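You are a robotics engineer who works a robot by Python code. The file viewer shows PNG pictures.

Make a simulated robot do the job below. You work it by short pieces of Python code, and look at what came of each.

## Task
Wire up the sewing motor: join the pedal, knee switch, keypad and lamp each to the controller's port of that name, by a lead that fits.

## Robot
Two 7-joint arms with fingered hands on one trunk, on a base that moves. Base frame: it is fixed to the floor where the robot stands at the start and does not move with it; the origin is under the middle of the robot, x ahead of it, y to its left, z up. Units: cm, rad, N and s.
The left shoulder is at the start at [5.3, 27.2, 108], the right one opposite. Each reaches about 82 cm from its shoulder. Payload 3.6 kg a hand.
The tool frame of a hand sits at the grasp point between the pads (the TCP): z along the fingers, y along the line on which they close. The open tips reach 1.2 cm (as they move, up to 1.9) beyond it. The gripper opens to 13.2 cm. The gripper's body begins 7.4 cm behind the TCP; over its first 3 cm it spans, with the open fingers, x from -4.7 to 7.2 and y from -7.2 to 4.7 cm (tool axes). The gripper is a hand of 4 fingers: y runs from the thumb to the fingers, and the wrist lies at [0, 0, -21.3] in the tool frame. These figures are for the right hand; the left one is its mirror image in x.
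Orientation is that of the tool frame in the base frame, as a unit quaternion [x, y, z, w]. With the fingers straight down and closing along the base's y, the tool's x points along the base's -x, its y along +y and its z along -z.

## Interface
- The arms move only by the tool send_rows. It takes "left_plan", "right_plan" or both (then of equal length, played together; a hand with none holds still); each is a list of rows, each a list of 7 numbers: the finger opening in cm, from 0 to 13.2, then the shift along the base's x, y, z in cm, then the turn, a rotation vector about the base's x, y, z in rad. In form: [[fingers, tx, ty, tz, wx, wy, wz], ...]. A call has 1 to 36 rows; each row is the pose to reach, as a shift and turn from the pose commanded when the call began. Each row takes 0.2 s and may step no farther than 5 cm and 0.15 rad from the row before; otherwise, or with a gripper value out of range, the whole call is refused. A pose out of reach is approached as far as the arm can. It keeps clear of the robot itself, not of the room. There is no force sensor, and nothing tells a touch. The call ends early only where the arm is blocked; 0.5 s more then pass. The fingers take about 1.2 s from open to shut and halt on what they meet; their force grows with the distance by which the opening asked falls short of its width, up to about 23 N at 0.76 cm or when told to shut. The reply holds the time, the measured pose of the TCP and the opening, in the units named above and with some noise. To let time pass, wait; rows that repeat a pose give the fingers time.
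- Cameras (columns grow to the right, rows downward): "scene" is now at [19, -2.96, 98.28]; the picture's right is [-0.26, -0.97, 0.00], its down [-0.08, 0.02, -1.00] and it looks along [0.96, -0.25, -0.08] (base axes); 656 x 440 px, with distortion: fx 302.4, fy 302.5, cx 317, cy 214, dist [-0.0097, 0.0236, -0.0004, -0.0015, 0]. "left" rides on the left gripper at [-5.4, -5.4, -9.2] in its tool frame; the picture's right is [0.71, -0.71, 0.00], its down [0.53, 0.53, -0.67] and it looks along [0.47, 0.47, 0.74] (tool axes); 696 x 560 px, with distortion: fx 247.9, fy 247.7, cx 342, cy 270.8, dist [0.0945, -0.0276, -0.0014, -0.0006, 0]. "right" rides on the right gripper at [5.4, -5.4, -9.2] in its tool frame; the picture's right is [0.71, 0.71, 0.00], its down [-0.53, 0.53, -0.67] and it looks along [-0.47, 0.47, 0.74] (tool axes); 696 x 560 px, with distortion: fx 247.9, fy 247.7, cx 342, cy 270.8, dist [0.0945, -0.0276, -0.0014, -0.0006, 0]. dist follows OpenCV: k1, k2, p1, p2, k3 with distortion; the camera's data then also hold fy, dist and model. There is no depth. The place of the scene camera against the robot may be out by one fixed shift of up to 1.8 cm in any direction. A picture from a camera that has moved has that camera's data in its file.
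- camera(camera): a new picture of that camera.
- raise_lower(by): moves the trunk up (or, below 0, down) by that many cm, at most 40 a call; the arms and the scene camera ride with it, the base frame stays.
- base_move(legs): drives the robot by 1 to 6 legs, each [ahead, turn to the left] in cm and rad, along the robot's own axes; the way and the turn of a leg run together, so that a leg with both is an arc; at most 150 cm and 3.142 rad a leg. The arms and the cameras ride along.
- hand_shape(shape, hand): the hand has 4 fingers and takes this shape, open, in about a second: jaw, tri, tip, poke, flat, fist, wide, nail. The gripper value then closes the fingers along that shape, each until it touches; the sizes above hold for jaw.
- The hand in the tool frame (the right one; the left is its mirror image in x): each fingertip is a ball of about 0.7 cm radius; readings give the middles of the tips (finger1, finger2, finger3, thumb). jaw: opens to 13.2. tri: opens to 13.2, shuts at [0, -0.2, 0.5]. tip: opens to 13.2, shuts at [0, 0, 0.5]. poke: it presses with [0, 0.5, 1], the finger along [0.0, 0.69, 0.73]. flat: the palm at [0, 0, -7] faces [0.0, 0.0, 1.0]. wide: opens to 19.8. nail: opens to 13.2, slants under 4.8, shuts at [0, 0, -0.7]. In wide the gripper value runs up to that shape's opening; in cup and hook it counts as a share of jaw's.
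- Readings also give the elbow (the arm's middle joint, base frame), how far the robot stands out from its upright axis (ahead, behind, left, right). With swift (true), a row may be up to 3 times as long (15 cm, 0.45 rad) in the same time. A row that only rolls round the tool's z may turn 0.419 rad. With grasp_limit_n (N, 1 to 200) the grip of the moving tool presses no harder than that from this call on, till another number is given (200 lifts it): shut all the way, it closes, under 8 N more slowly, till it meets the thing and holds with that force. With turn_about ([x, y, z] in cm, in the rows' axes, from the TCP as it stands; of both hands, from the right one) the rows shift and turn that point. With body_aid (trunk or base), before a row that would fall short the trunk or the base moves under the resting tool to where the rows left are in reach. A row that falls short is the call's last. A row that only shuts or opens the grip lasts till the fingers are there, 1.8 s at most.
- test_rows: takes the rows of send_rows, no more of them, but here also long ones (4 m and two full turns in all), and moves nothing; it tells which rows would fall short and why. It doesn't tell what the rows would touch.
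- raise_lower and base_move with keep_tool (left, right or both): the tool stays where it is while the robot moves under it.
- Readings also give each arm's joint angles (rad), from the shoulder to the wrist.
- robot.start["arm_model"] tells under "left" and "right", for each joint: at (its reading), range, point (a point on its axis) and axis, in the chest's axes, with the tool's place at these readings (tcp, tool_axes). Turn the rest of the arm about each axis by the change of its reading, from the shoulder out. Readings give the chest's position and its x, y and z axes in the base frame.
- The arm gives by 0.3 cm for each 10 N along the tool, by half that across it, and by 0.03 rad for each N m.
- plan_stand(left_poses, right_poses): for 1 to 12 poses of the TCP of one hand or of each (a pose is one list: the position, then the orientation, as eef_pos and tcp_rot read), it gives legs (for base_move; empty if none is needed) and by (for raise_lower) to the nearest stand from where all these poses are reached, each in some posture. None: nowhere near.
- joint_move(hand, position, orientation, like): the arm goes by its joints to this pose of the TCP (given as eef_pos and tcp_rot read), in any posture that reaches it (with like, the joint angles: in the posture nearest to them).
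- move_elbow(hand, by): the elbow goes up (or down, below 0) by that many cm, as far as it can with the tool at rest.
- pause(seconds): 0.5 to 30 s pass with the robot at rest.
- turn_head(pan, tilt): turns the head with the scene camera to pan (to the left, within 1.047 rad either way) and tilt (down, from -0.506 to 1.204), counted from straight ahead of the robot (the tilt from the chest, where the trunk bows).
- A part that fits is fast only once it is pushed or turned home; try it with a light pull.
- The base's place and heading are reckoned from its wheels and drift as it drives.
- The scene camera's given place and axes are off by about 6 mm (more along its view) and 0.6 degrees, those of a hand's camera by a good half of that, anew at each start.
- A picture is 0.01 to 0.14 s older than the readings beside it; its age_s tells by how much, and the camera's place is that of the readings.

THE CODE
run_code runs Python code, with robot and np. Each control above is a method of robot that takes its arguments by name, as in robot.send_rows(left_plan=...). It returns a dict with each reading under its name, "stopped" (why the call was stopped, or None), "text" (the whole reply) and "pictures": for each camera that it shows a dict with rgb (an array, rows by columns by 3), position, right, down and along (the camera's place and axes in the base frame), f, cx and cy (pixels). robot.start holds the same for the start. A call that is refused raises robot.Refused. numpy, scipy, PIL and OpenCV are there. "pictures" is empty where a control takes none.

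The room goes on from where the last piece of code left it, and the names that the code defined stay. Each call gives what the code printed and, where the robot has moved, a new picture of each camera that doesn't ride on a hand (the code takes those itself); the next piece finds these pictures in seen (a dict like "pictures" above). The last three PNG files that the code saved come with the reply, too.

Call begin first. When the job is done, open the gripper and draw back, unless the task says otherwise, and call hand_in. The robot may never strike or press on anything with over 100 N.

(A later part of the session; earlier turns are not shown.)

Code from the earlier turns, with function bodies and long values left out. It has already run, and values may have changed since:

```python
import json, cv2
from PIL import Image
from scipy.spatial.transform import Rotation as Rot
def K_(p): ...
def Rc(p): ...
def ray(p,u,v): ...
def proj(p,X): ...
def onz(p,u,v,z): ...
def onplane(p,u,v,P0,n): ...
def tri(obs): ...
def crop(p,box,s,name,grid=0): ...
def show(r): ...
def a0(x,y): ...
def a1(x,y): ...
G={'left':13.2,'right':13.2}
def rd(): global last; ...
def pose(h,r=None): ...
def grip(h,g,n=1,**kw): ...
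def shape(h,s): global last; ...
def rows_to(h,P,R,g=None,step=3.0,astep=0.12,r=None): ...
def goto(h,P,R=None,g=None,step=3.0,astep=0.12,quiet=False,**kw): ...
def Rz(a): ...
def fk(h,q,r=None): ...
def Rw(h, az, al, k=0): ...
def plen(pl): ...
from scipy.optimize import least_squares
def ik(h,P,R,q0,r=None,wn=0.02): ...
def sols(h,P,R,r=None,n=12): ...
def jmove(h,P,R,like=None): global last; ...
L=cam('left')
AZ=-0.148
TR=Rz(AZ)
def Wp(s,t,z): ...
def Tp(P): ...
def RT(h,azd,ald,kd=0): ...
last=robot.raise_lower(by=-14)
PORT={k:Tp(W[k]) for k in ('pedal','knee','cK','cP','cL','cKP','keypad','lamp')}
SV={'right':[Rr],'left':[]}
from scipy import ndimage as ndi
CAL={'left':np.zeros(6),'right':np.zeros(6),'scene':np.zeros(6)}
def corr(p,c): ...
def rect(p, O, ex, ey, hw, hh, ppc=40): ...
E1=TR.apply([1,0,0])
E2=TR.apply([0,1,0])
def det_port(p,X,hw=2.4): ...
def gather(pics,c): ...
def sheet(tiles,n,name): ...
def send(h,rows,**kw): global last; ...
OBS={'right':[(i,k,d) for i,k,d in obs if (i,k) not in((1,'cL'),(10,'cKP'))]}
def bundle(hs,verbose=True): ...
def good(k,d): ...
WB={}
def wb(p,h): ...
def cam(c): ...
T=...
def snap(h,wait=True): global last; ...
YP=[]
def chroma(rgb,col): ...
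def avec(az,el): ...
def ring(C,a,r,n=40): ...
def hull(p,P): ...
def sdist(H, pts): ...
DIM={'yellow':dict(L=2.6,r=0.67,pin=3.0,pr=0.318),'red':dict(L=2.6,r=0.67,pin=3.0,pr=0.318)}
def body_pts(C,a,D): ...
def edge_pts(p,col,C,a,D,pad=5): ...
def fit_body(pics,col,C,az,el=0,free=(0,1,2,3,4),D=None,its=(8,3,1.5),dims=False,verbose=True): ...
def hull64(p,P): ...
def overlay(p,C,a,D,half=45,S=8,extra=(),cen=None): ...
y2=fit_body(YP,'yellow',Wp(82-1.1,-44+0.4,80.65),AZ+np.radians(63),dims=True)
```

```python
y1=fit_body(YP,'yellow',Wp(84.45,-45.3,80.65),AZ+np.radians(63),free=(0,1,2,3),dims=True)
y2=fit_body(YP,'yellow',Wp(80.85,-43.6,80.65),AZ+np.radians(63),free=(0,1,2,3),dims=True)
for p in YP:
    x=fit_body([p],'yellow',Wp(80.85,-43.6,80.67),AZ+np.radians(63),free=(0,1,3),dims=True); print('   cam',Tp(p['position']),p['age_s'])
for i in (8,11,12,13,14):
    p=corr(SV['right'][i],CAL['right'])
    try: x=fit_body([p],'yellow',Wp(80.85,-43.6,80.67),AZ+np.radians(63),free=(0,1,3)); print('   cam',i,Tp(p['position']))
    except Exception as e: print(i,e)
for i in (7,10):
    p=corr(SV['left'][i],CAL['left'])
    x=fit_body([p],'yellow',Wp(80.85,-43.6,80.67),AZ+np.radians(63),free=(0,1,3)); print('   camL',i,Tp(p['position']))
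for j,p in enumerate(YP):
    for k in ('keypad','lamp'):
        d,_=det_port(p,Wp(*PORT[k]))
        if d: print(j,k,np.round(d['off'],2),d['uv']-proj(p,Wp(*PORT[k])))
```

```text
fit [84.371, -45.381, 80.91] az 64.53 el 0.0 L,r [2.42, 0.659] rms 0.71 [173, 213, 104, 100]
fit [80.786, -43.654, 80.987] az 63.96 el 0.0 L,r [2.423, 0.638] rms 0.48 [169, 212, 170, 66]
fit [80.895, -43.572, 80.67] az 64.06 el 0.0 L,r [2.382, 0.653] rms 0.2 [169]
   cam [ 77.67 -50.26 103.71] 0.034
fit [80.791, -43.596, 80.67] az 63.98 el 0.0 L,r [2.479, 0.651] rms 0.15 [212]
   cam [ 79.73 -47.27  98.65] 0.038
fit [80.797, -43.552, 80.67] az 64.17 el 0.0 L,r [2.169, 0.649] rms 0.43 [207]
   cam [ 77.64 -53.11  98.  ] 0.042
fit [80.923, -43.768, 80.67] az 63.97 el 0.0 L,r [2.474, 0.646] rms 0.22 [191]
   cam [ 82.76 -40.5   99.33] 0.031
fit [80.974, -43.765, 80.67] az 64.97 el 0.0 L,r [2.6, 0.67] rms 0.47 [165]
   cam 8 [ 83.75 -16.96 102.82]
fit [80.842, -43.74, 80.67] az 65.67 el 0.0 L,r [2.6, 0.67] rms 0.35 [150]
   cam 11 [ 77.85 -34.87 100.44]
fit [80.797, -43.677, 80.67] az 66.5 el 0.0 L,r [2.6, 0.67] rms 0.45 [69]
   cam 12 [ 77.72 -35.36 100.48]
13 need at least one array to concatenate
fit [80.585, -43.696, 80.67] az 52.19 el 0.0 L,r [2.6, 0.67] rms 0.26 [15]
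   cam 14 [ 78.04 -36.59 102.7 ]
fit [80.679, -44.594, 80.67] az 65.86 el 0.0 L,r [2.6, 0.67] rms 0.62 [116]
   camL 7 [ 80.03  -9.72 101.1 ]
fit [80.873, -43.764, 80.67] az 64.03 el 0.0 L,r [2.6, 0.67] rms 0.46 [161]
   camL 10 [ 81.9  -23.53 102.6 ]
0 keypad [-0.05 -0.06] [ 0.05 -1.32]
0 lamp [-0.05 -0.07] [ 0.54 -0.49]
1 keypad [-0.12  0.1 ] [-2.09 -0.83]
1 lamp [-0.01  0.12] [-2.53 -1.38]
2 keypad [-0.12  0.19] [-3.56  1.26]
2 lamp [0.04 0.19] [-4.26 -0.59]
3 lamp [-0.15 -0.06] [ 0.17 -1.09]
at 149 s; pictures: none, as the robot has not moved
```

```python
DIM['yellow'].update(L=2.5,r=0.65);DIM['red'].update(L=2.5,r=0.65)
def chroma(rgb,col):
    f=rgb.astype(np.float32); r,g,b=f[...,0],f[...,1],f[...,2]
    c={'yellow':lambda:np.minimum(r,g)-b,'red':lambda:r-np.maximum(g,b),'green':lambda:g-np.maximum(r,b),'blue':lambda:b-np.maximum(r,g)}[col]()
    return c*140/(f.max(2)+25)
n_old=len(SV['right'])
for p in YP: SV['right'].append(p['raw'])
for it in range(2):
    o,t=gather(SV['right'],CAL['right']); OBS['right']=[x for x in o if good(x[1],x[2]) and x[1] not in('y1','y2')]
    o,t=gather(SV['left'],CAL['left']); OBS['left']=[x for x in o if good(x[1],x[2]) and x[1] not in('y1','y2')]
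    PORT.setdefault('y1',np.array([84.4,-45.35,80.7]));PORT.setdefault('y2',np.array([80.85,-43.65,80.7]))
    for h,ids in (('right',[5,6,7,8,9,10,11,12,19,20,21,22,23]),('left',[7,9,10])):
        for i in ids:
            p=corr(SV[h][i],CAL[h])
            for k in('y1','y2'):
                try:
                    x=fit_body([p],'yellow',Wp(*PORT[k]),AZ+np.radians(64.2),free=(0,1),verbose=False)
                    e=edge_pts(p,'yellow',x[:3],avec(*x[3:5]),DIM['yellow'],1.0); H=hull(p,body_pts(x[:3],avec(*x[3:5]),DIM['yellow']))
                    cover=len(e)*2/4/cv2.arcLength(H[:,None,:],True); rms=sdist(H,e).std()
                    if cover>0.68 and rms<0.42: OBS[h].append((i,k,dict(uv=proj(p,x[:3])))); 
                    if it: print(h,i,k,round(cover,2),round(rms,2),Tp(x[:3]))
                except Exception as ex: pass
    ids,res,s=bundle(['right','left'])
print(s.x[12+30:].reshape(-1,6)[18:26].round(4).tolist())
```

```text
right [-0.111, 0.2752, 0.3678, -0.0049, 0.0016, -0.0023] [0.0323, 0.0345, 0.0722, 0.0013, 0.0009, 0.0009]
left [0.2614, 0.2617, -0.7586, -0.0043, -0.0015, 0.0044] [0.0417, 0.0543, 0.0736, 0.0021, 0.0011, 0.0011]
pedal [91.955, 29.768, 84.536] [0.097, 0.068, 0.13]
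knee [91.985, 11.854, 84.486] [0.058, 0.043, 0.079]
cK [92.008, -5.543, 84.446] [0.046, 0.037, 0.07]
cP [92.006, -11.949, 84.444] [0.042, 0.035, 0.068]
cL [92.005, -18.352, 84.44] [0.039, 0.033, 0.068]
cKP [92.011, -24.756, 84.428] [0.037, 0.031, 0.068]
keypad [92.026, -42.151, 84.394] [0.033, 0.029, 0.073]
lamp [92.05, -60.241, 84.361] [0.054, 0.047, 0.086]
y1 [84.411, -45.464, 80.689] [0.033, 0.029, 0.076]
y2 [80.821, -43.718, 80.694] [0.032, 0.026, 0.074]
rms px 0.07849800366332622 pose noise [0.0354, 0.0334, 0.0416, 0.0015, 0.0013, 0.0007]
right 5 y1 0.87 0.32 [ 84.31 -45.2   80.69]
right 5 y2 0.89 0.34 [ 80.73 -43.47  80.69]
right 6 y1 0.82 0.35 [ 84.32 -45.47  80.69]
right 6 y2 0.8 0.33 [ 80.73 -43.72  80.69]
right 7 y1 0.88 0.32 [ 84.39 -45.55  80.69]
right 7 y2 0.9 0.32 [ 80.78 -43.82  80.69]
right 8 y1 0.57 0.31 [ 84.5  -45.45  80.69]
right 8 y2 0.85 0.34 [ 80.87 -43.81  80.69]
right 9 y1 0.9 0.37 [ 84.38 -45.37  80.69]
right 9 y2 0.91 0.34 [ 80.8  -43.64  80.69]
right 10 y1 0.91 0.35 [ 84.44 -45.54  80.69]
right 10 y2 0.91 0.36 [ 80.85 -43.79  80.69]
right 11 y1 0.9 0.35 [ 84.36 -45.54  80.69]
right 11 y2 0.54 0.4 [ 80.77 -43.82  80.69]
right 12 y1 0.61 0.37 [ 84.35 -45.53  80.69]
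right 12 y2 0.27 0.36 [ 80.76 -43.78  80.69]
right 19 y2 0.16 0.53 [ 80.44 -44.53  80.69]
right 20 y1 1.0 0.23 [ 84.47 -45.43  80.69]
right 20 y2 0.99 0.25 [ 80.87 -43.67  80.69]
right 21 y1 0.96 0.18 [ 84.38 -45.42  80.69]
right 21 y2 0.97 0.17 [ 80.79 -43.67  80.69]
right 22 y1 0.6 0.32 [ 84.3  -45.48  80.69]
right 22 y2 0.88 0.31 [ 80.75 -43.76  80.69]
right 23 y1 0.89 0.27 [ 84.52 -45.52  80.69]
right 23 y2 0.9 0.28 [ 80.93 -43.8   80.69]
left 7 y1 0.8 0.33 [ 84.49 -45.63  80.69]
left 7 y2 0.83 0.33 [ 80.88 -43.86  80.69]
left 9 y2 0.12 0.33 [ 80.72 -43.47  80.69]
left 10 y1 0.88 0.34 [ 84.37 -45.56  80.69]
left 10 y2 0.9 0.33 [ 80.77 -43.83  80.69]
right [-0.1107, 0.2803, 0.3715, -0.0047, 0.0017, -0.0022] [0.0316, 0.0332, 0.0729, 0.0013, 0.0009, 0.0009]
left [0.2654, 0.2784, -0.7541, -0.0035, -0.0015, 0.0044] [0.0412, 0.0538, 0.0744, 0.0021, 0.0011, 0.0011]
pedal [91.954, 29.762, 84.543] [0.097, 0.068, 0.13]
knee [91.988, 11.846, 84.486] [0.058, 0.043, 0.08]
cK [92.006, -5.549, 84.449] [0.045, 0.038, 0.071]
cP [92.005, -11.954, 84.446] [0.042, 0.035, 0.069]
cL [92.001, -18.356, 84.444] [0.039, 0.033, 0.068]
cKP [92.008, -24.758, 84.433] [0.036, 0.031, 0.068]
keypad [92.029, -42.168, 84.389] [0.033, 0.029, 0.074]
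lamp [92.06, -60.262, 84.335] [0.053, 0.047, 0.086]
y1 [84.414, -45.467, 80.681] [0.032, 0.028, 0.077]
y2 [80.822, -43.722, 80.685] [0.032, 0.026, 0.075]
rms px 0.06822502800642587 pose noise [0.0366, 0.0332, 0.0431, 0.0015, 0.0013, 0.0007]
[[-0.0084, -0.0133, 0.1009, 0.0007, 0.0, 0.0005], [-0.0444, 0.0028, -0.0062, -0.0006, -0.0011, 0.001], [0.0108, -0.0119, -0.0787, 0.0016, 0.0001, -0.0006], [-0.0222, 0.0264, -0.0358, -0.0012, -0.0024, -0.0009], [-0.0171, -0.0207, 0.0927, 0.0007, -0.0004, 0.0], [0.0047, -0.0058, -0.0003, 0.0002, 0.0001, -0.0001], [0.0217, 0.0152, 0.0118, -0.0011, 0.0012, 0.0003], [-0.0331, 0.0155, 0.0203, -0.001, 0.0005, -0.0009]]
at 149 s; pictures: none, as the robot has not moved
```

```python
PLUG0={k:PORT.pop(k) for k in('y1','y2')}
ZT=80.03
CD={'right':np.array([1,-1,0])/np.sqrt(2),'left':np.array([-1,-1,0])/np.sqrt(2)}
def meas(h,n=3):
    Ps=[];Rs=[];F=[]
    for i in range(n):
        rd(); p,R=pose(h); Ps.append(p);Rs.append(R.as_quat());F.append(last[h+'_fingertips'])
    return np.mean(Ps,0),Rot.from_quat(Rs).mean(),np.mean(F,0)
def snap(h,n=4,wait=True):
    if wait: rd()
    ps=[cam(h) for i in range(n)]; p=dict(ps[-1])
    p['rgb']=np.mean([q['rgb'] for q in ps],0).round().astype(np.uint8)
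    for k in('position','right','down','along'): p[k]=np.mean([q[k] for q in ps],0)
    q=corr(p,CAL[h]); q['raw']=p; return q
def rel(h,d=(0,0,0),w=(0,0,0),g=None,step=1.0,astep=0.1,**kw):
    d=np.array(d,float);w=np.array(w,float);g=G[h] if g is None else g
    n=int(max(1,np.ceil(np.linalg.norm(d)/step),np.ceil(np.linalg.norm(w)/astep)))
    return send(h,[[g,*(d*(i+1)/n),*(w*(i+1)/n)] for i in range(n)],**kw)
def fine(h,P,R,its=2,tol=0.05):
    for i in range(its+1):
        p,Rm,F=meas(h); d=np.array(P)-p; w=(R*Rm.inv()).as_rotvec()
        if (np.linalg.norm(d)<tol and np.linalg.norm(w)<0.004) or i==its: break
        rel(h,d,w)
    print('fine',h,'residual',TR.inv().apply(d),np.round(w,3).tolist()); return p,Rm,F
def pinch_tool(h,lat): return -CD[h]*lat+np.array([0,0,0.5])
def tips(h,m=None):
    p,R,F=m or meas(h); return Tp(p+R.apply(F))
def tcp_for(h,X,R,lat): return np.array(X)-R.apply(pinch_tool(h,lat))
def scene_crop(X,half=40,S=10,name=None):
    p=cam('scene'); c=proj(p,X); b=(int(c[0])-half,int(c[1])-half,int(c[0])+half,int(c[1])+half)
    return np.array(Image.fromarray(p['rgb']).crop(b).resize((2*half*S,2*half*S),Image.BICUBIC))
h='right'; AL=42
az=64.2; a=avec(AZ+np.radians(az),0); C=Wp(*PLUG0['y1']); C[2]=ZT+0.65
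Rg=RT(h,az,AL); Xp=C-a*(1.25-0.5)
Pg=tcp_for(h,Xp,Rg,1.3)
rd(); goto(h,Pg+[0,0,5],Rg,g=3.6)
goto(h,Pg+[0,0,1.7],Rg,step=1.5)
m=fine(h,Pg+[0,0,1.7],Rg); print(tips(h,m),last['right_joint angles'])
p=snap(h)
x=fit_body([p],'yellow',C,AZ+np.radians(az),free=(0,1,3))
sheet([overlay(p,x[:3],avec(*x[3:5]),DIM['yellow'],half=80,S=5,extra=[Xp,Xp+[0,0,1.7]]),scene_crop(Xp+[0,0,2])],2,'a.png')
```

```text
right at [ 76.8  -57.51  87.06] err [0.08 0.01 0.14] rot err [-0.    0.01  0.  ] gap 4.4
right at [ 76.59 -57.56  83.66] err [-0.13 -0.04  0.04] rot err [ 0. -0. -0.] gap 3.54
fine right residual [-0.12  0.01 -0.07] [-0.001, 0.002, 0.003]
[[ 86.76 -44.87  84.58]
 [ 85.65 -47.24  82.15]
 [ 82.42 -45.66  82.05]
 [ 83.64 -43.42  84.45]] [0.998, 0.99, -1.422, 1.122, -0.724, 0.675, -2.15]
fit [84.459, -45.512, 80.68] az 64.24 el 0.0 L,r [2.5, 0.65] rms 0.64 [226]
at 159 s; pictures: scene, a.png
```

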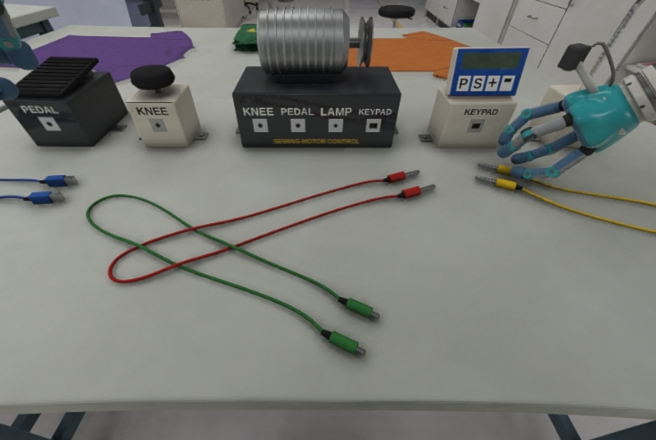

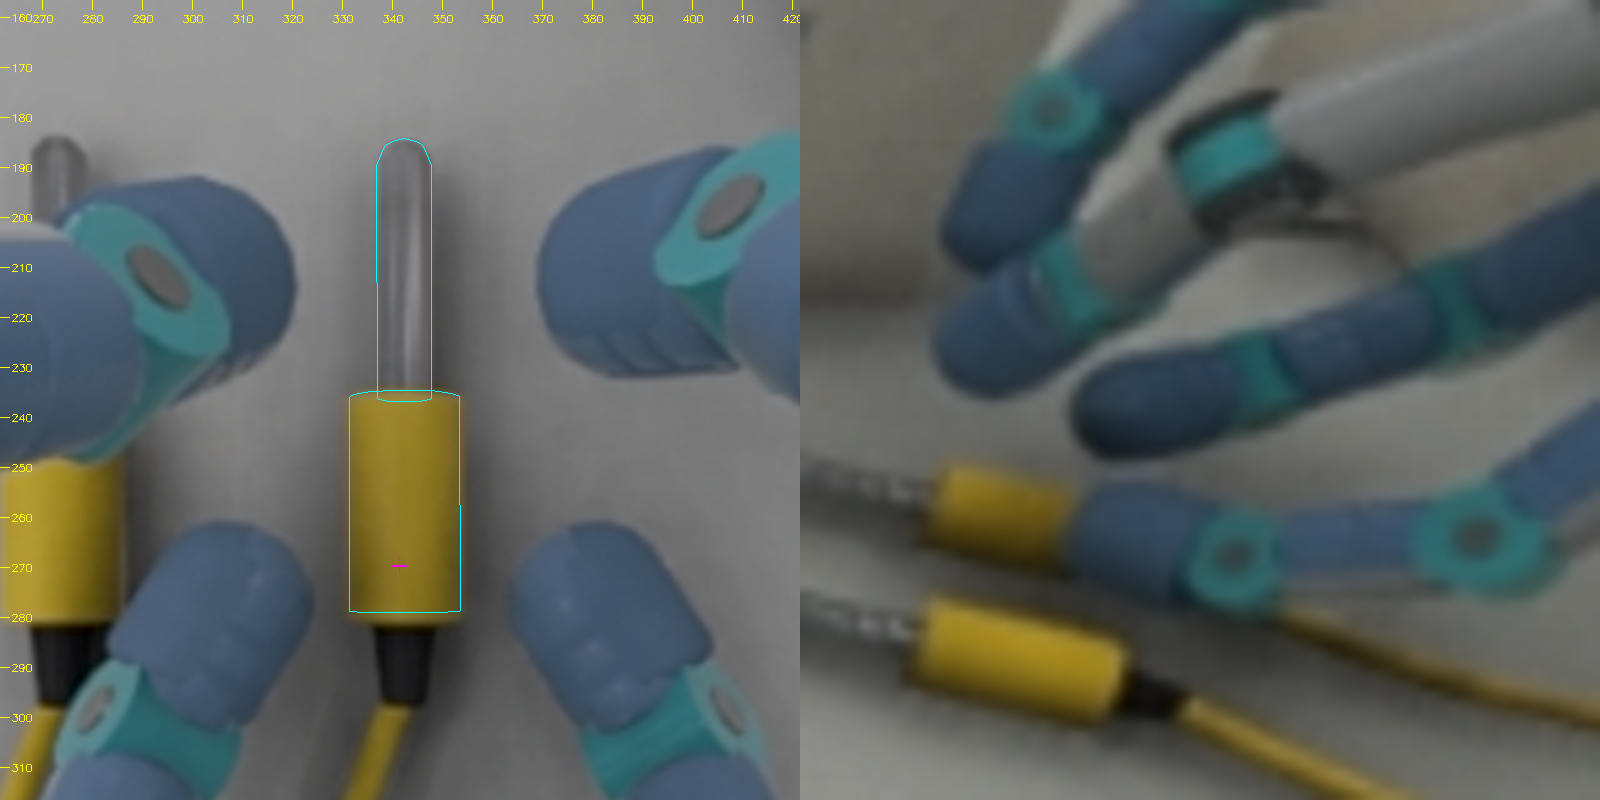

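```python
DIM['yellow'].update(L=2.6);DIM['red'].update(L=2.6)
rel(h,[0,0,-1.28],step=0.5); print(tips(h))
rel(h,[0,0,-0.22],g=2.9); m=meas(h); print(tips(h,m),m[2])
p0=snap(h)
send(h,[[2.3,0,0,-0.1,0,0,0],[1.6,0,0,-0.12,0,0,0],[1.6,0,0,-0.12,0,0,0]]); m=meas(h); print(tips(h,m),m[2],last['right_finger_gap'])
p=snap(h)
sheet([overlay(q,x[:3],avec(*x[3:5]),DIM['yellow'],half=80,S=5,extra=[Xp]) for q in(p0,p)],2,'a.png')
Image.fromarray(scene_crop(Xp+[0,0,2])).save('b.png')
```

```text
[[ 86.69 -44.75  83.38]
 [ 85.59 -47.13  80.97]
 [ 82.35 -45.56  80.86]
 [ 83.57 -43.3   83.25]]
[[ 86.29 -44.86  82.66]
 [ 85.33 -46.94  80.77]
 [ 82.69 -45.6   80.72]
 [ 83.59 -43.58  82.62]] [[ 2.06  0.01  0.55]
 [-0.02  2.13  0.43]
 [-2.1   0.02  0.5 ]
 [-0.08 -2.08  0.56]]
[[ 84.54 -45.64  82.47]
 [ 85.15 -46.3   81.17]
 [ 83.41 -45.48  81.15]
 [ 84.14 -44.74  82.52]] [[ 0.18 -0.01 -0.31]
 [-0.01  1.37  0.45]
 [-1.39  0.03  0.44]
 [ 0.01 -0.9   0.08]] 2.05
at 171 s; pictures: scene, a.png, b.png
```

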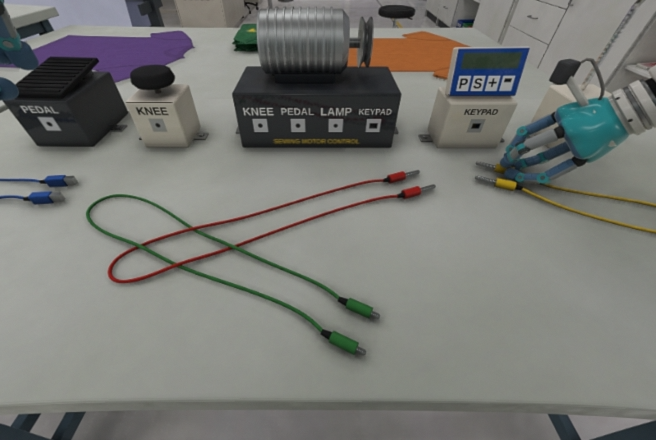

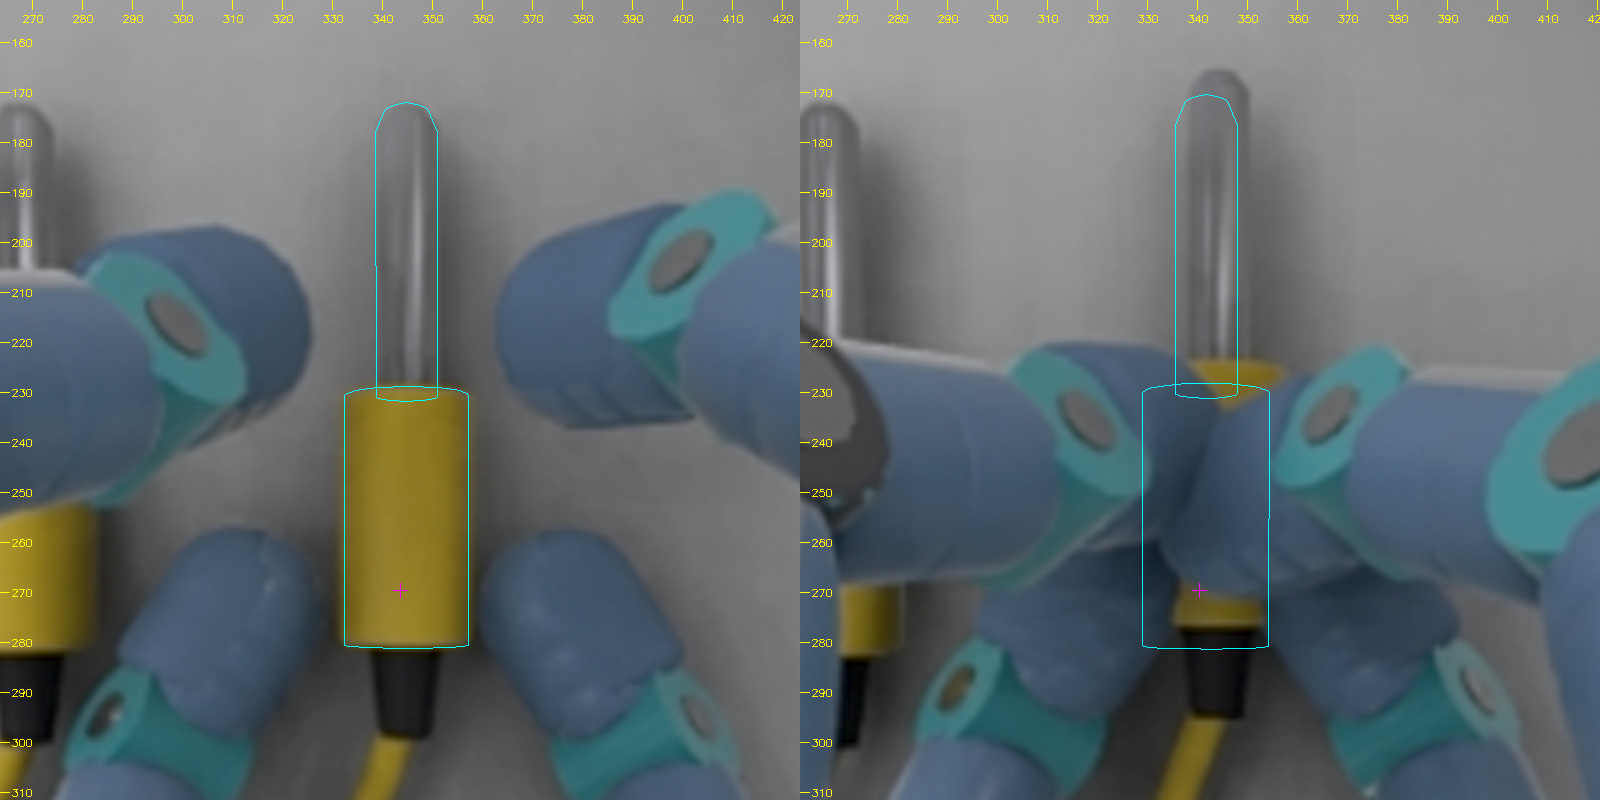

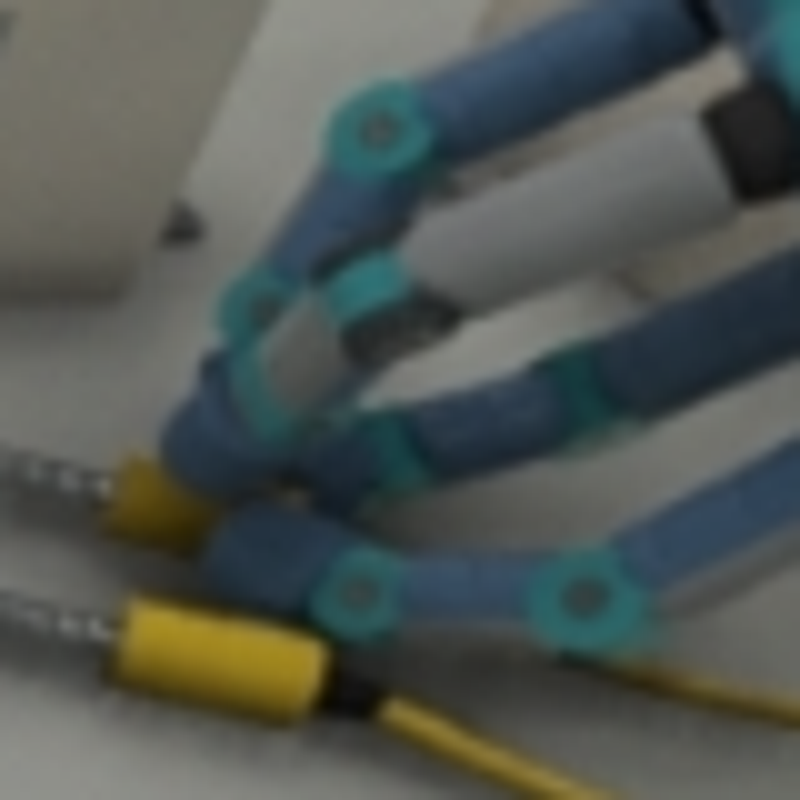

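```python
print(Tp(m[0]),Tp(Pg))
rel(h,[0,0,1.0],step=0.5); p1=snap(h); s1=scene_crop(Xp+[0,0,2])
rel(h,[0,0,2.5],step=0.8); m=meas(h); print(tips(h,m),m[2],last['right_finger_gap'])
p2=snap(h); s2=scene_crop(Xp+[0,0,3])
def zoom(p,c=(342,230),half=80,S=5):
    x0,y0=int(c[0])-half,int(c[1])-half
    M=np.array([[S,0,(-x0+.5)*S-.5],[0,S,(-y0+.5)*S-.5]]); im=cv2.warpAffine(p['rgb'],M,(2*half*S,2*half*S),flags=cv2.INTER_CUBIC)
    im=np.clip(255*(im/255.)**0.75,0,255).astype(np.uint8)
    for k in range((x0//10+1)*10,x0+2*half,10): cv2.putText(im,str(k),(int((k-x0+.5)*S)-10,22),0,0.35,(255,255,0)); cv2.line(im,(int((k-x0+.5)*S),0),(int((k-x0+.5)*S),9),(255,255,0))
    for k in range((y0//10+1)*10,y0+2*half,10): cv2.putText(im,str(k),(11,int((k-y0+.5)*S)+4),0,0.35,(255,255,0)); cv2.line(im,(0,int((k-y0+.5)*S)),(9,int((k-y0+.5)*S)),(255,255,0))
    return im
sheet([zoom(p1),zoom(p2),s1,s2],2,'a.png')
```

```text
[ 84.47 -45.49  82.15] [ 84.36 -45.57  81.92]
[[ 84.46 -45.68  85.81]
 [ 85.16 -46.3   84.65]
 [ 83.42 -45.48  84.63]
 [ 84.13 -44.83  86.05]] [[ 0.03  0.06 -0.25]
 [-0.01  1.37  0.45]
 [-1.39  0.03  0.44]
 [ 0.   -0.86 -0.02]] 2.13
at 176 s; pictures: scene, a.png
```

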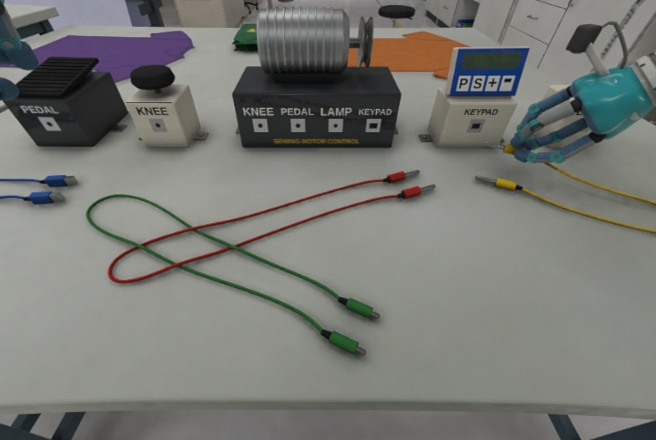

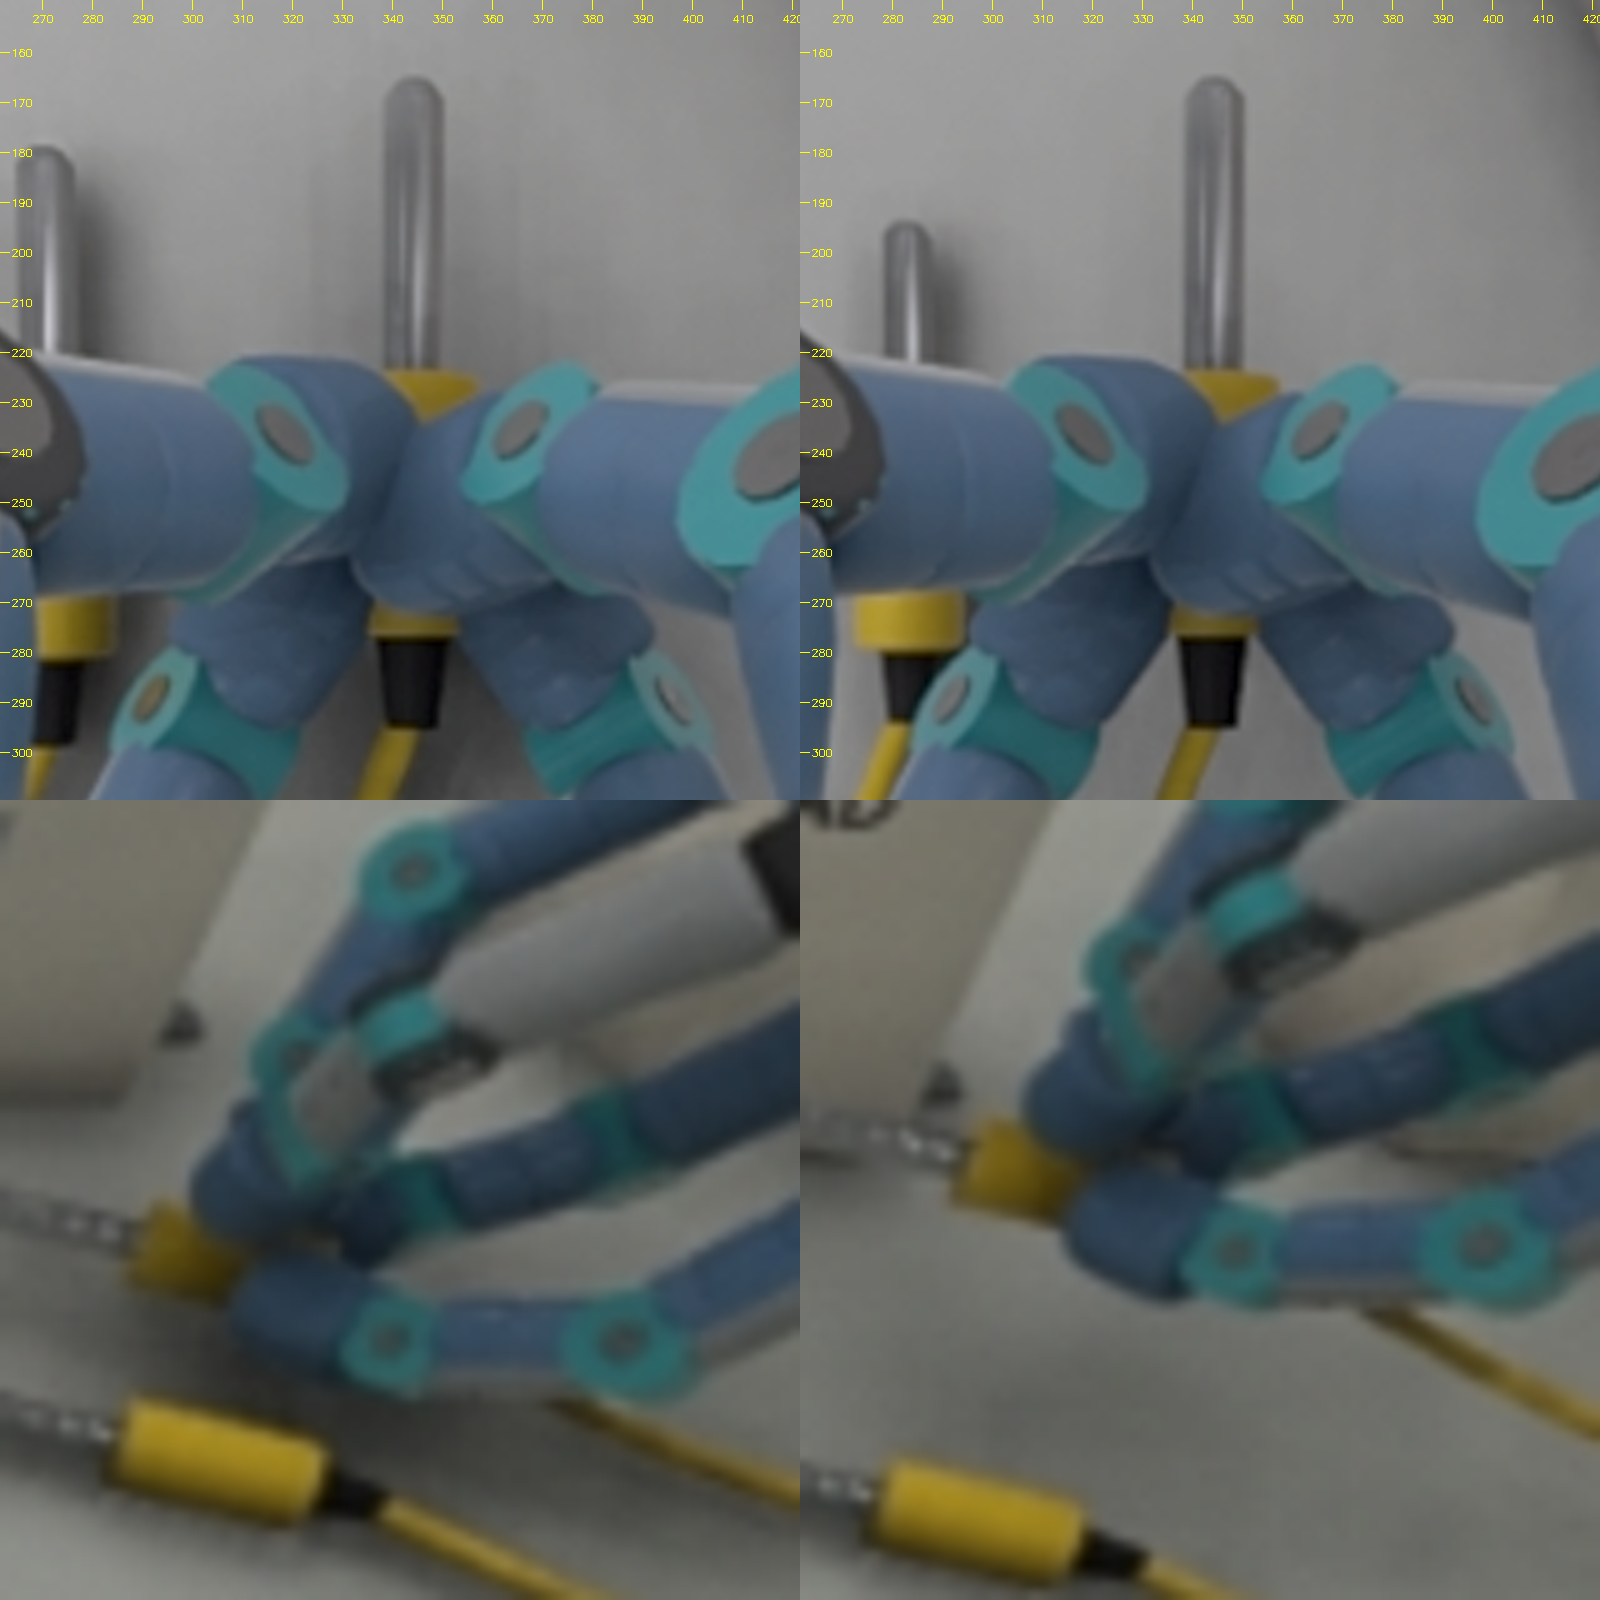

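```python
def path_rows(h,wps,g=None,step=3.0,astep=0.12):
    p0,R0=pose(h); g=G[h] if g is None else g; rows=[]; pa,Ra=p0,R0
    for P,R in wps:
        d=np.array(P)-pa; w=(R*Ra.inv()).as_rotvec()
        n=int(max(1,np.ceil(np.linalg.norm(d)/step),np.ceil(np.linalg.norm(w)/astep)))
        for i in range(1,n+1):
            rows.append([float(v) for v in [g,*(pa+d*i/n-p0),*(Rot.from_rotvec(w*i/n)*Ra*R0.inv()).as_rotvec()]])
        pa,Ra=np.array(P),R
    return rows
def test(h,wps,**kw):
    rows=path_rows(h,wps,**kw); r=robot.test_rows(**{h+'_plan':rows[:36]}); print(len(rows),'rows:',r['text'][:700])
rd()
Rk=RT('right',0,AL)
for k in('cK','cP','cL','cKP','keypad','lamp'):
    print(k,[(q,round(m,2)) for q,m,el in sols('right',Wp(90.5,PORT[k][1],85.6),Rk,n=8)[:3]])
test('right',[(Wp(82,-42,91),RT('right',60,AL)),(Wp(82,-20,91),RT('right',30,AL)),(Wp(84,-5.5,87),Rk),(Wp(90.8,-5.5,85.6),Rk)])
```

```text
cK []
cP [(array([ 1.39, -0.01, -1.68,  0.72,  0.83, -0.88, -2.46]), np.float64(0.39)), (array([ 1.44, -0.02, -1.8 ,  0.71, -2.21,  0.84,  0.73]), np.float64(0.38))]
cL [(array([ 1.44,  0.21, -1.83,  1.03, -2.32,  0.85,  0.86]), np.float64(0.54)), (array([ 0.76, -0.23, -0.2 ,  1.01, -0.35, -1.09,  2.95]), np.float64(0.06))]
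cKP [(array([ 1.25,  0.43, -1.54,  1.22,  0.6 , -0.96, -2.44]), np.float64(0.56)), (array([ 1.4 ,  0.41, -1.8 ,  1.22, -2.42,  0.85,  0.88]), np.float64(0.44))]
keypad [(array([ 0.52,  0.1 ,  0.03,  1.4 ,  0.03, -1.16,  2.47]), np.float64(0.5)), (array([ 1.11,  0.84, -1.47,  1.42, -2.55,  0.78,  0.54]), np.float64(0.31)), (array([ 0.85,  0.76, -1.02,  1.42, -2.63,  0.92,  0.23]), np.float64(0.23))]
lamp [(array([ 0.88,  1.08, -1.21,  1.25, -2.19,  0.51, -0.08]), np.float64(0.68)), (array([ 0.57,  0.23,  0.49,  1.23,  0.25, -1.14,  1.96]), np.float64(0.63)), (array([ 1.4 ,  1.02, -2.19,  1.24,  0.5 , -0.16, -2.16]), np.float64(0.38))]
20 rows: right hand would fall short: row 18, 19, 20 (row 18: the arm would meet the robot's body; short by 1.0 cm and 0.0 rad; the last pose is in reach with the trunk moved by -25.0 cm; with body_aid the robot looks for a place from which the rows are in reach)
right fingertips at the last pose, as now bent (base frame): [[88.8, -18.8, 85.8], [88.4, -19.7, 84.6], [88.6, -17.7, 84.6], [89.5, -18.2, 86.0]]
at 176 s; pictures: scene
```

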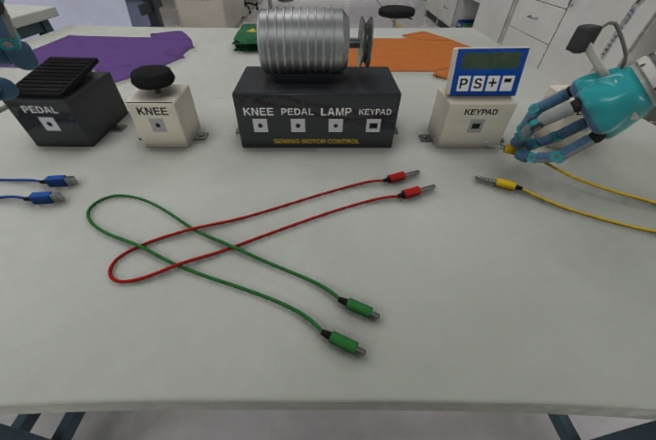

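```python
goto('left',Wp(66,22,100),RT('left',-80,35,0))
Lb=snap('left',1)
goto('left',Wp(62,20,104),RT('left',-100,55,0))
Lc=snap('left',1)
print(last['left_joint angles'],last['chest position'])
sheet([Lb['rgb'],Lc['rgb']],2,'a.png'); Image.open('a.png').resize((2088,840)).save('a.png')
```

```text
left at [ 68.53  12.22 100.04] err [0.01 0.19 0.04] rot err [-0.   -0.01 -0.  ] gap 2.64
left at [ 64.18  10.62 103.87] err [-0.09 -0.02 -0.13] rot err [-0.01 -0.   -0.  ] gap 2.64
[1.442, 1.676, -1.85, 1.784, -0.312, 1.199, -2.737] [25.18, -19.17, 121.1]
at 181 s; pictures: scene
```

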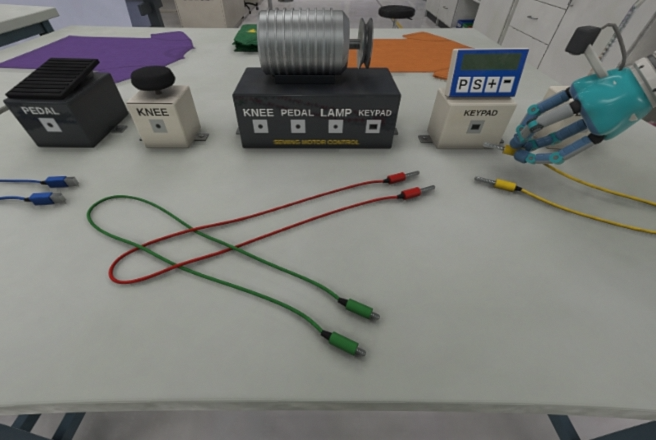

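```python
crop(Lb,(0,0,696,560),2,'c1.png',50); crop(Lc,(0,0,696,560),2,'c2.png',50)
print(Tp(Lb['position']),Tp(Lc['position']))
```

```text
[ 65.89  21.34 112.73] [ 62.47  23.62 116.07]
at 181 s; pictures: c1.png, c2.png
```

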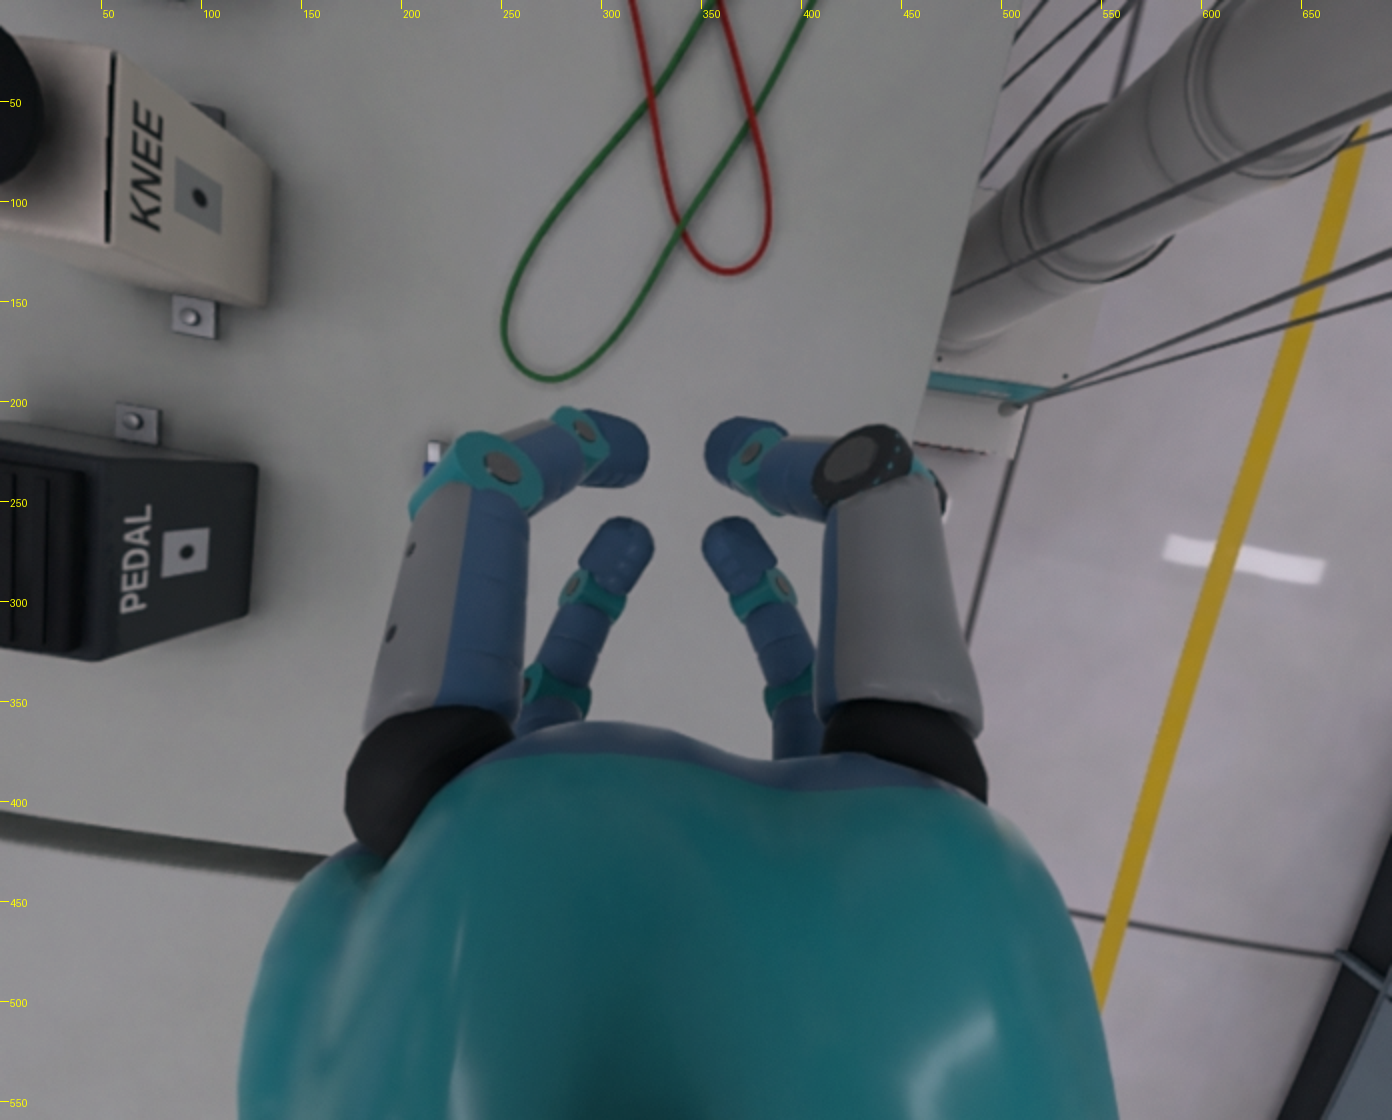

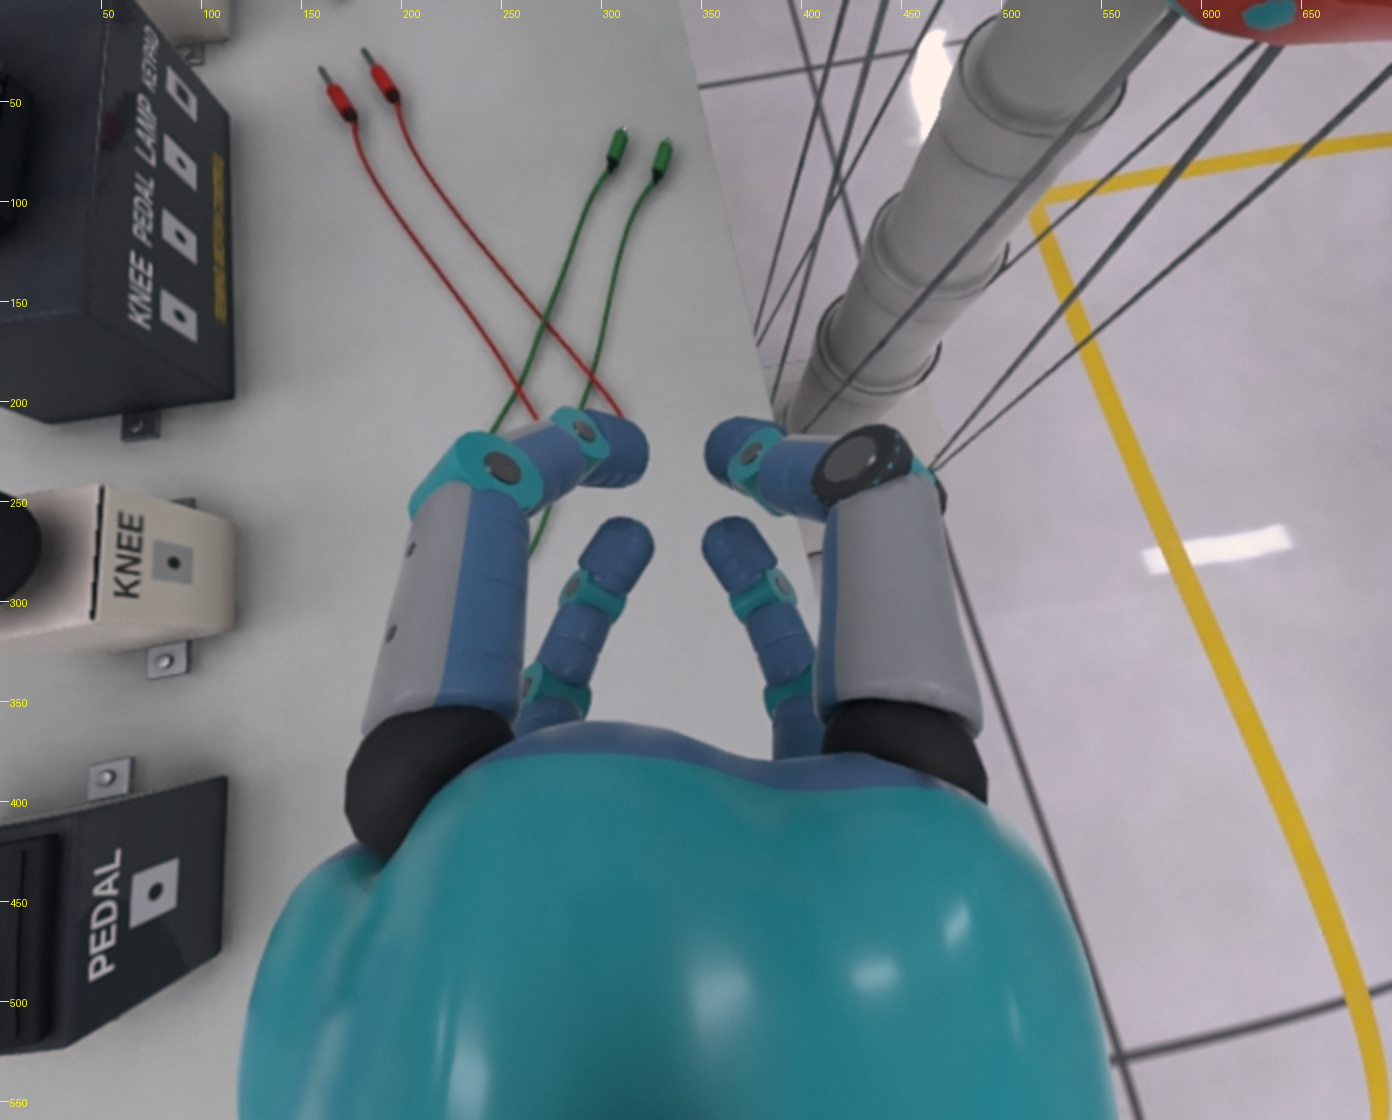

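```python
def plane(p,a,b):
    o,d1=ray(p,*a);_,d2=ray(p,*b);n=np.cross(d1,d2);return n/np.linalg.norm(n),o
n1,o1=plane(Lb,(477,146),(690,49)); n2,o2=plane(Lc,(403,213),(588,10))
for z in(22,60,80,100):
    A=np.array([n1[:2],n2[:2]]);b=np.array([n1@o1-n1[2]*z,n2@o2-n2[2]*z]); X=np.r_[np.linalg.solve(A,b),z]; print(z,Tp(X)-Tp([24.55,-19.23,0]))
for z in (95,100,105): print('top anchor',z,Tp(onz(Lc,588,10,z))-Tp([24.55,-19.23,0]))
print('anchor',onz(L,393,318,22))
print('edge',Tp(onz(Lc,360,100,ZT)),Tp(onz(Lc,385,210,ZT)),Tp(onz(Lb,470,160,ZT)),'origin',Tp([24.55,-19.23,0]))
def fakeat(s,t,hd=0,z=121):
    Rb=Rz(AZ+np.radians(hd)); return {'chest axes':Rb.as_matrix().T,'chest position':Wp(s,t,z)+Rb.apply([0.6,0,0])}
for st in ((33,-15,0,121),(33,-8,0,121),(33,-8,0,115),(32,-8,10,117)):
    f=fakeat(*st); print(st)
    for hh,k in(('right','cK'),('right','knee'),('left','cP'),('left','cKP')):
        print('  ',hh,k,[(q,round(m,2)) for q,m,el in sols(hh,Wp(90.5,PORT[k][1],85.6),RT(hh,0,AL),f,n=5)[:1]])
```

```text
22 [25.88 15.73 22.  ]
60 [15.7  14.33 60.  ]
80 [10.34 13.58 80.  ]
100 [  4.97  12.84 100.  ]
top anchor 95 [ 4.42 11.57 95.  ]
top anchor 100 [ 11.76  18.08 100.  ]
top anchor 105 [ 19.1  24.6 105. ]
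anchor [19.12 10.58 22.  ]
edge [ 52.67 -13.48  80.03] [52.71  6.9  80.03] [52.43  9.37 80.03] origin [ 27.12 -15.4    0.  ]
(33, -15, 0, 121)
   right cK [(array([ 1.37, -0.14, -1.63,  0.77,  0.72, -1.03, -2.35]), np.float64(0.26))]
   right knee []
   left cP [(array([ 1.46,  0.28, -1.87,  1.34, -2.44,  1.  ,  1.09]), np.float64(0.43))]
   left cKP [(array([ 0.9 , -0.4 , -0.47,  0.73,  2.75,  1.12,  0.2 ]), np.float64(0.0))]
(33, -8, 0, 121)
   right cK [(array([ 1.38,  0.13, -1.71,  1.15,  0.68, -1.07, -2.2 ]), np.float64(0.53))]
   right knee []
   left cP [(array([ 1.37,  0.08, -1.68,  1.08,  0.68, -1.07, -2.23]), np.float64(0.48))]
   left cKP []
(33, -8, 0, 115)
   right cK [(array([ 1.52,  0.2 , -1.71,  1.29,  0.81, -1.12, -2.19]), np.float64(0.6))]
   right knee []
   left cP [(array([ 0.75, -0.29, -0.44,  1.21,  2.8 ,  1.38, -0.05]), np.float64(0.07))]
   left cKP []
(32, -8, 10, 117)
   right cK [(array([ 1.44,  0.41, -1.72,  1.46,  0.72, -1.2 , -2.06]), np.float64(0.81))]
   right knee []
   left cP []
   left cKP []
at 181 s; pictures: none, as the robot has not moved
```

```python
goto('left',Wp(66,18,102),RT('left',-50,35,0))
rel('right',[0,0,5],step=1.5)
goto('right',Wp(73,-36,91),RT('right',45,AL),step=2)
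print(last['right_joint angles'])
def base():
    x,y,hd=last['robot x, y, heading']; return Tp([x,y,0])[:2],np.degrees(hd-AZ)
last=robot.base_move(legs=[[-5,0],[0,0.65],[12.2,0],[0,-0.655]],keep_tool='right'); print(last['stopped'],base(),Tp(last['right_eef_pos']),last['right_joint angles'])
print([l for l in last['text'].split('\n') if not l.startswith(('left_','right_'))])
Image.fromarray(zoom(snap('right'))).save('a.png')
```

```text
left at [ 68.03   8.05 101.91] err [ 0.1  -0.02 -0.09] rot err [ 0.    0.01 -0.  ] gap 2.64
right at [ 66.91 -46.4   91.04] err [ 0.02 -0.03  0.04] rot err [ 0.01 -0.    0.  ] gap 2.12
[1.854, 0.941, -2.557, 2.086, -0.602, -0.426, -1.415]
None (array([31.8 , -8.17]), np.float64(-0.11459155902616475)) [ 72.72 -36.57  90.97] [1.489, 1.45, -2.164, 2.194, 0.035, -0.213, -2.482]
['time: 201.9', 'trunk travel left (down, up): [-48.6, 19.0]', 'robot x, y, heading: [30.25, -12.77, -0.15]', 'stands out: [43.8, 25.0, 64.9, 62.7]', 'chest position: [30.62, -12.69, 120.77]', 'chest axes: [[0.9885, -0.1505, -0.0135], [0.1506, 0.9886, 0.0001], [0.0134, -0.0021, 0.9999]]', 'head pan, tilt: [0.0, 0.749]']
at 202 s; pictures: scene, a.png
```

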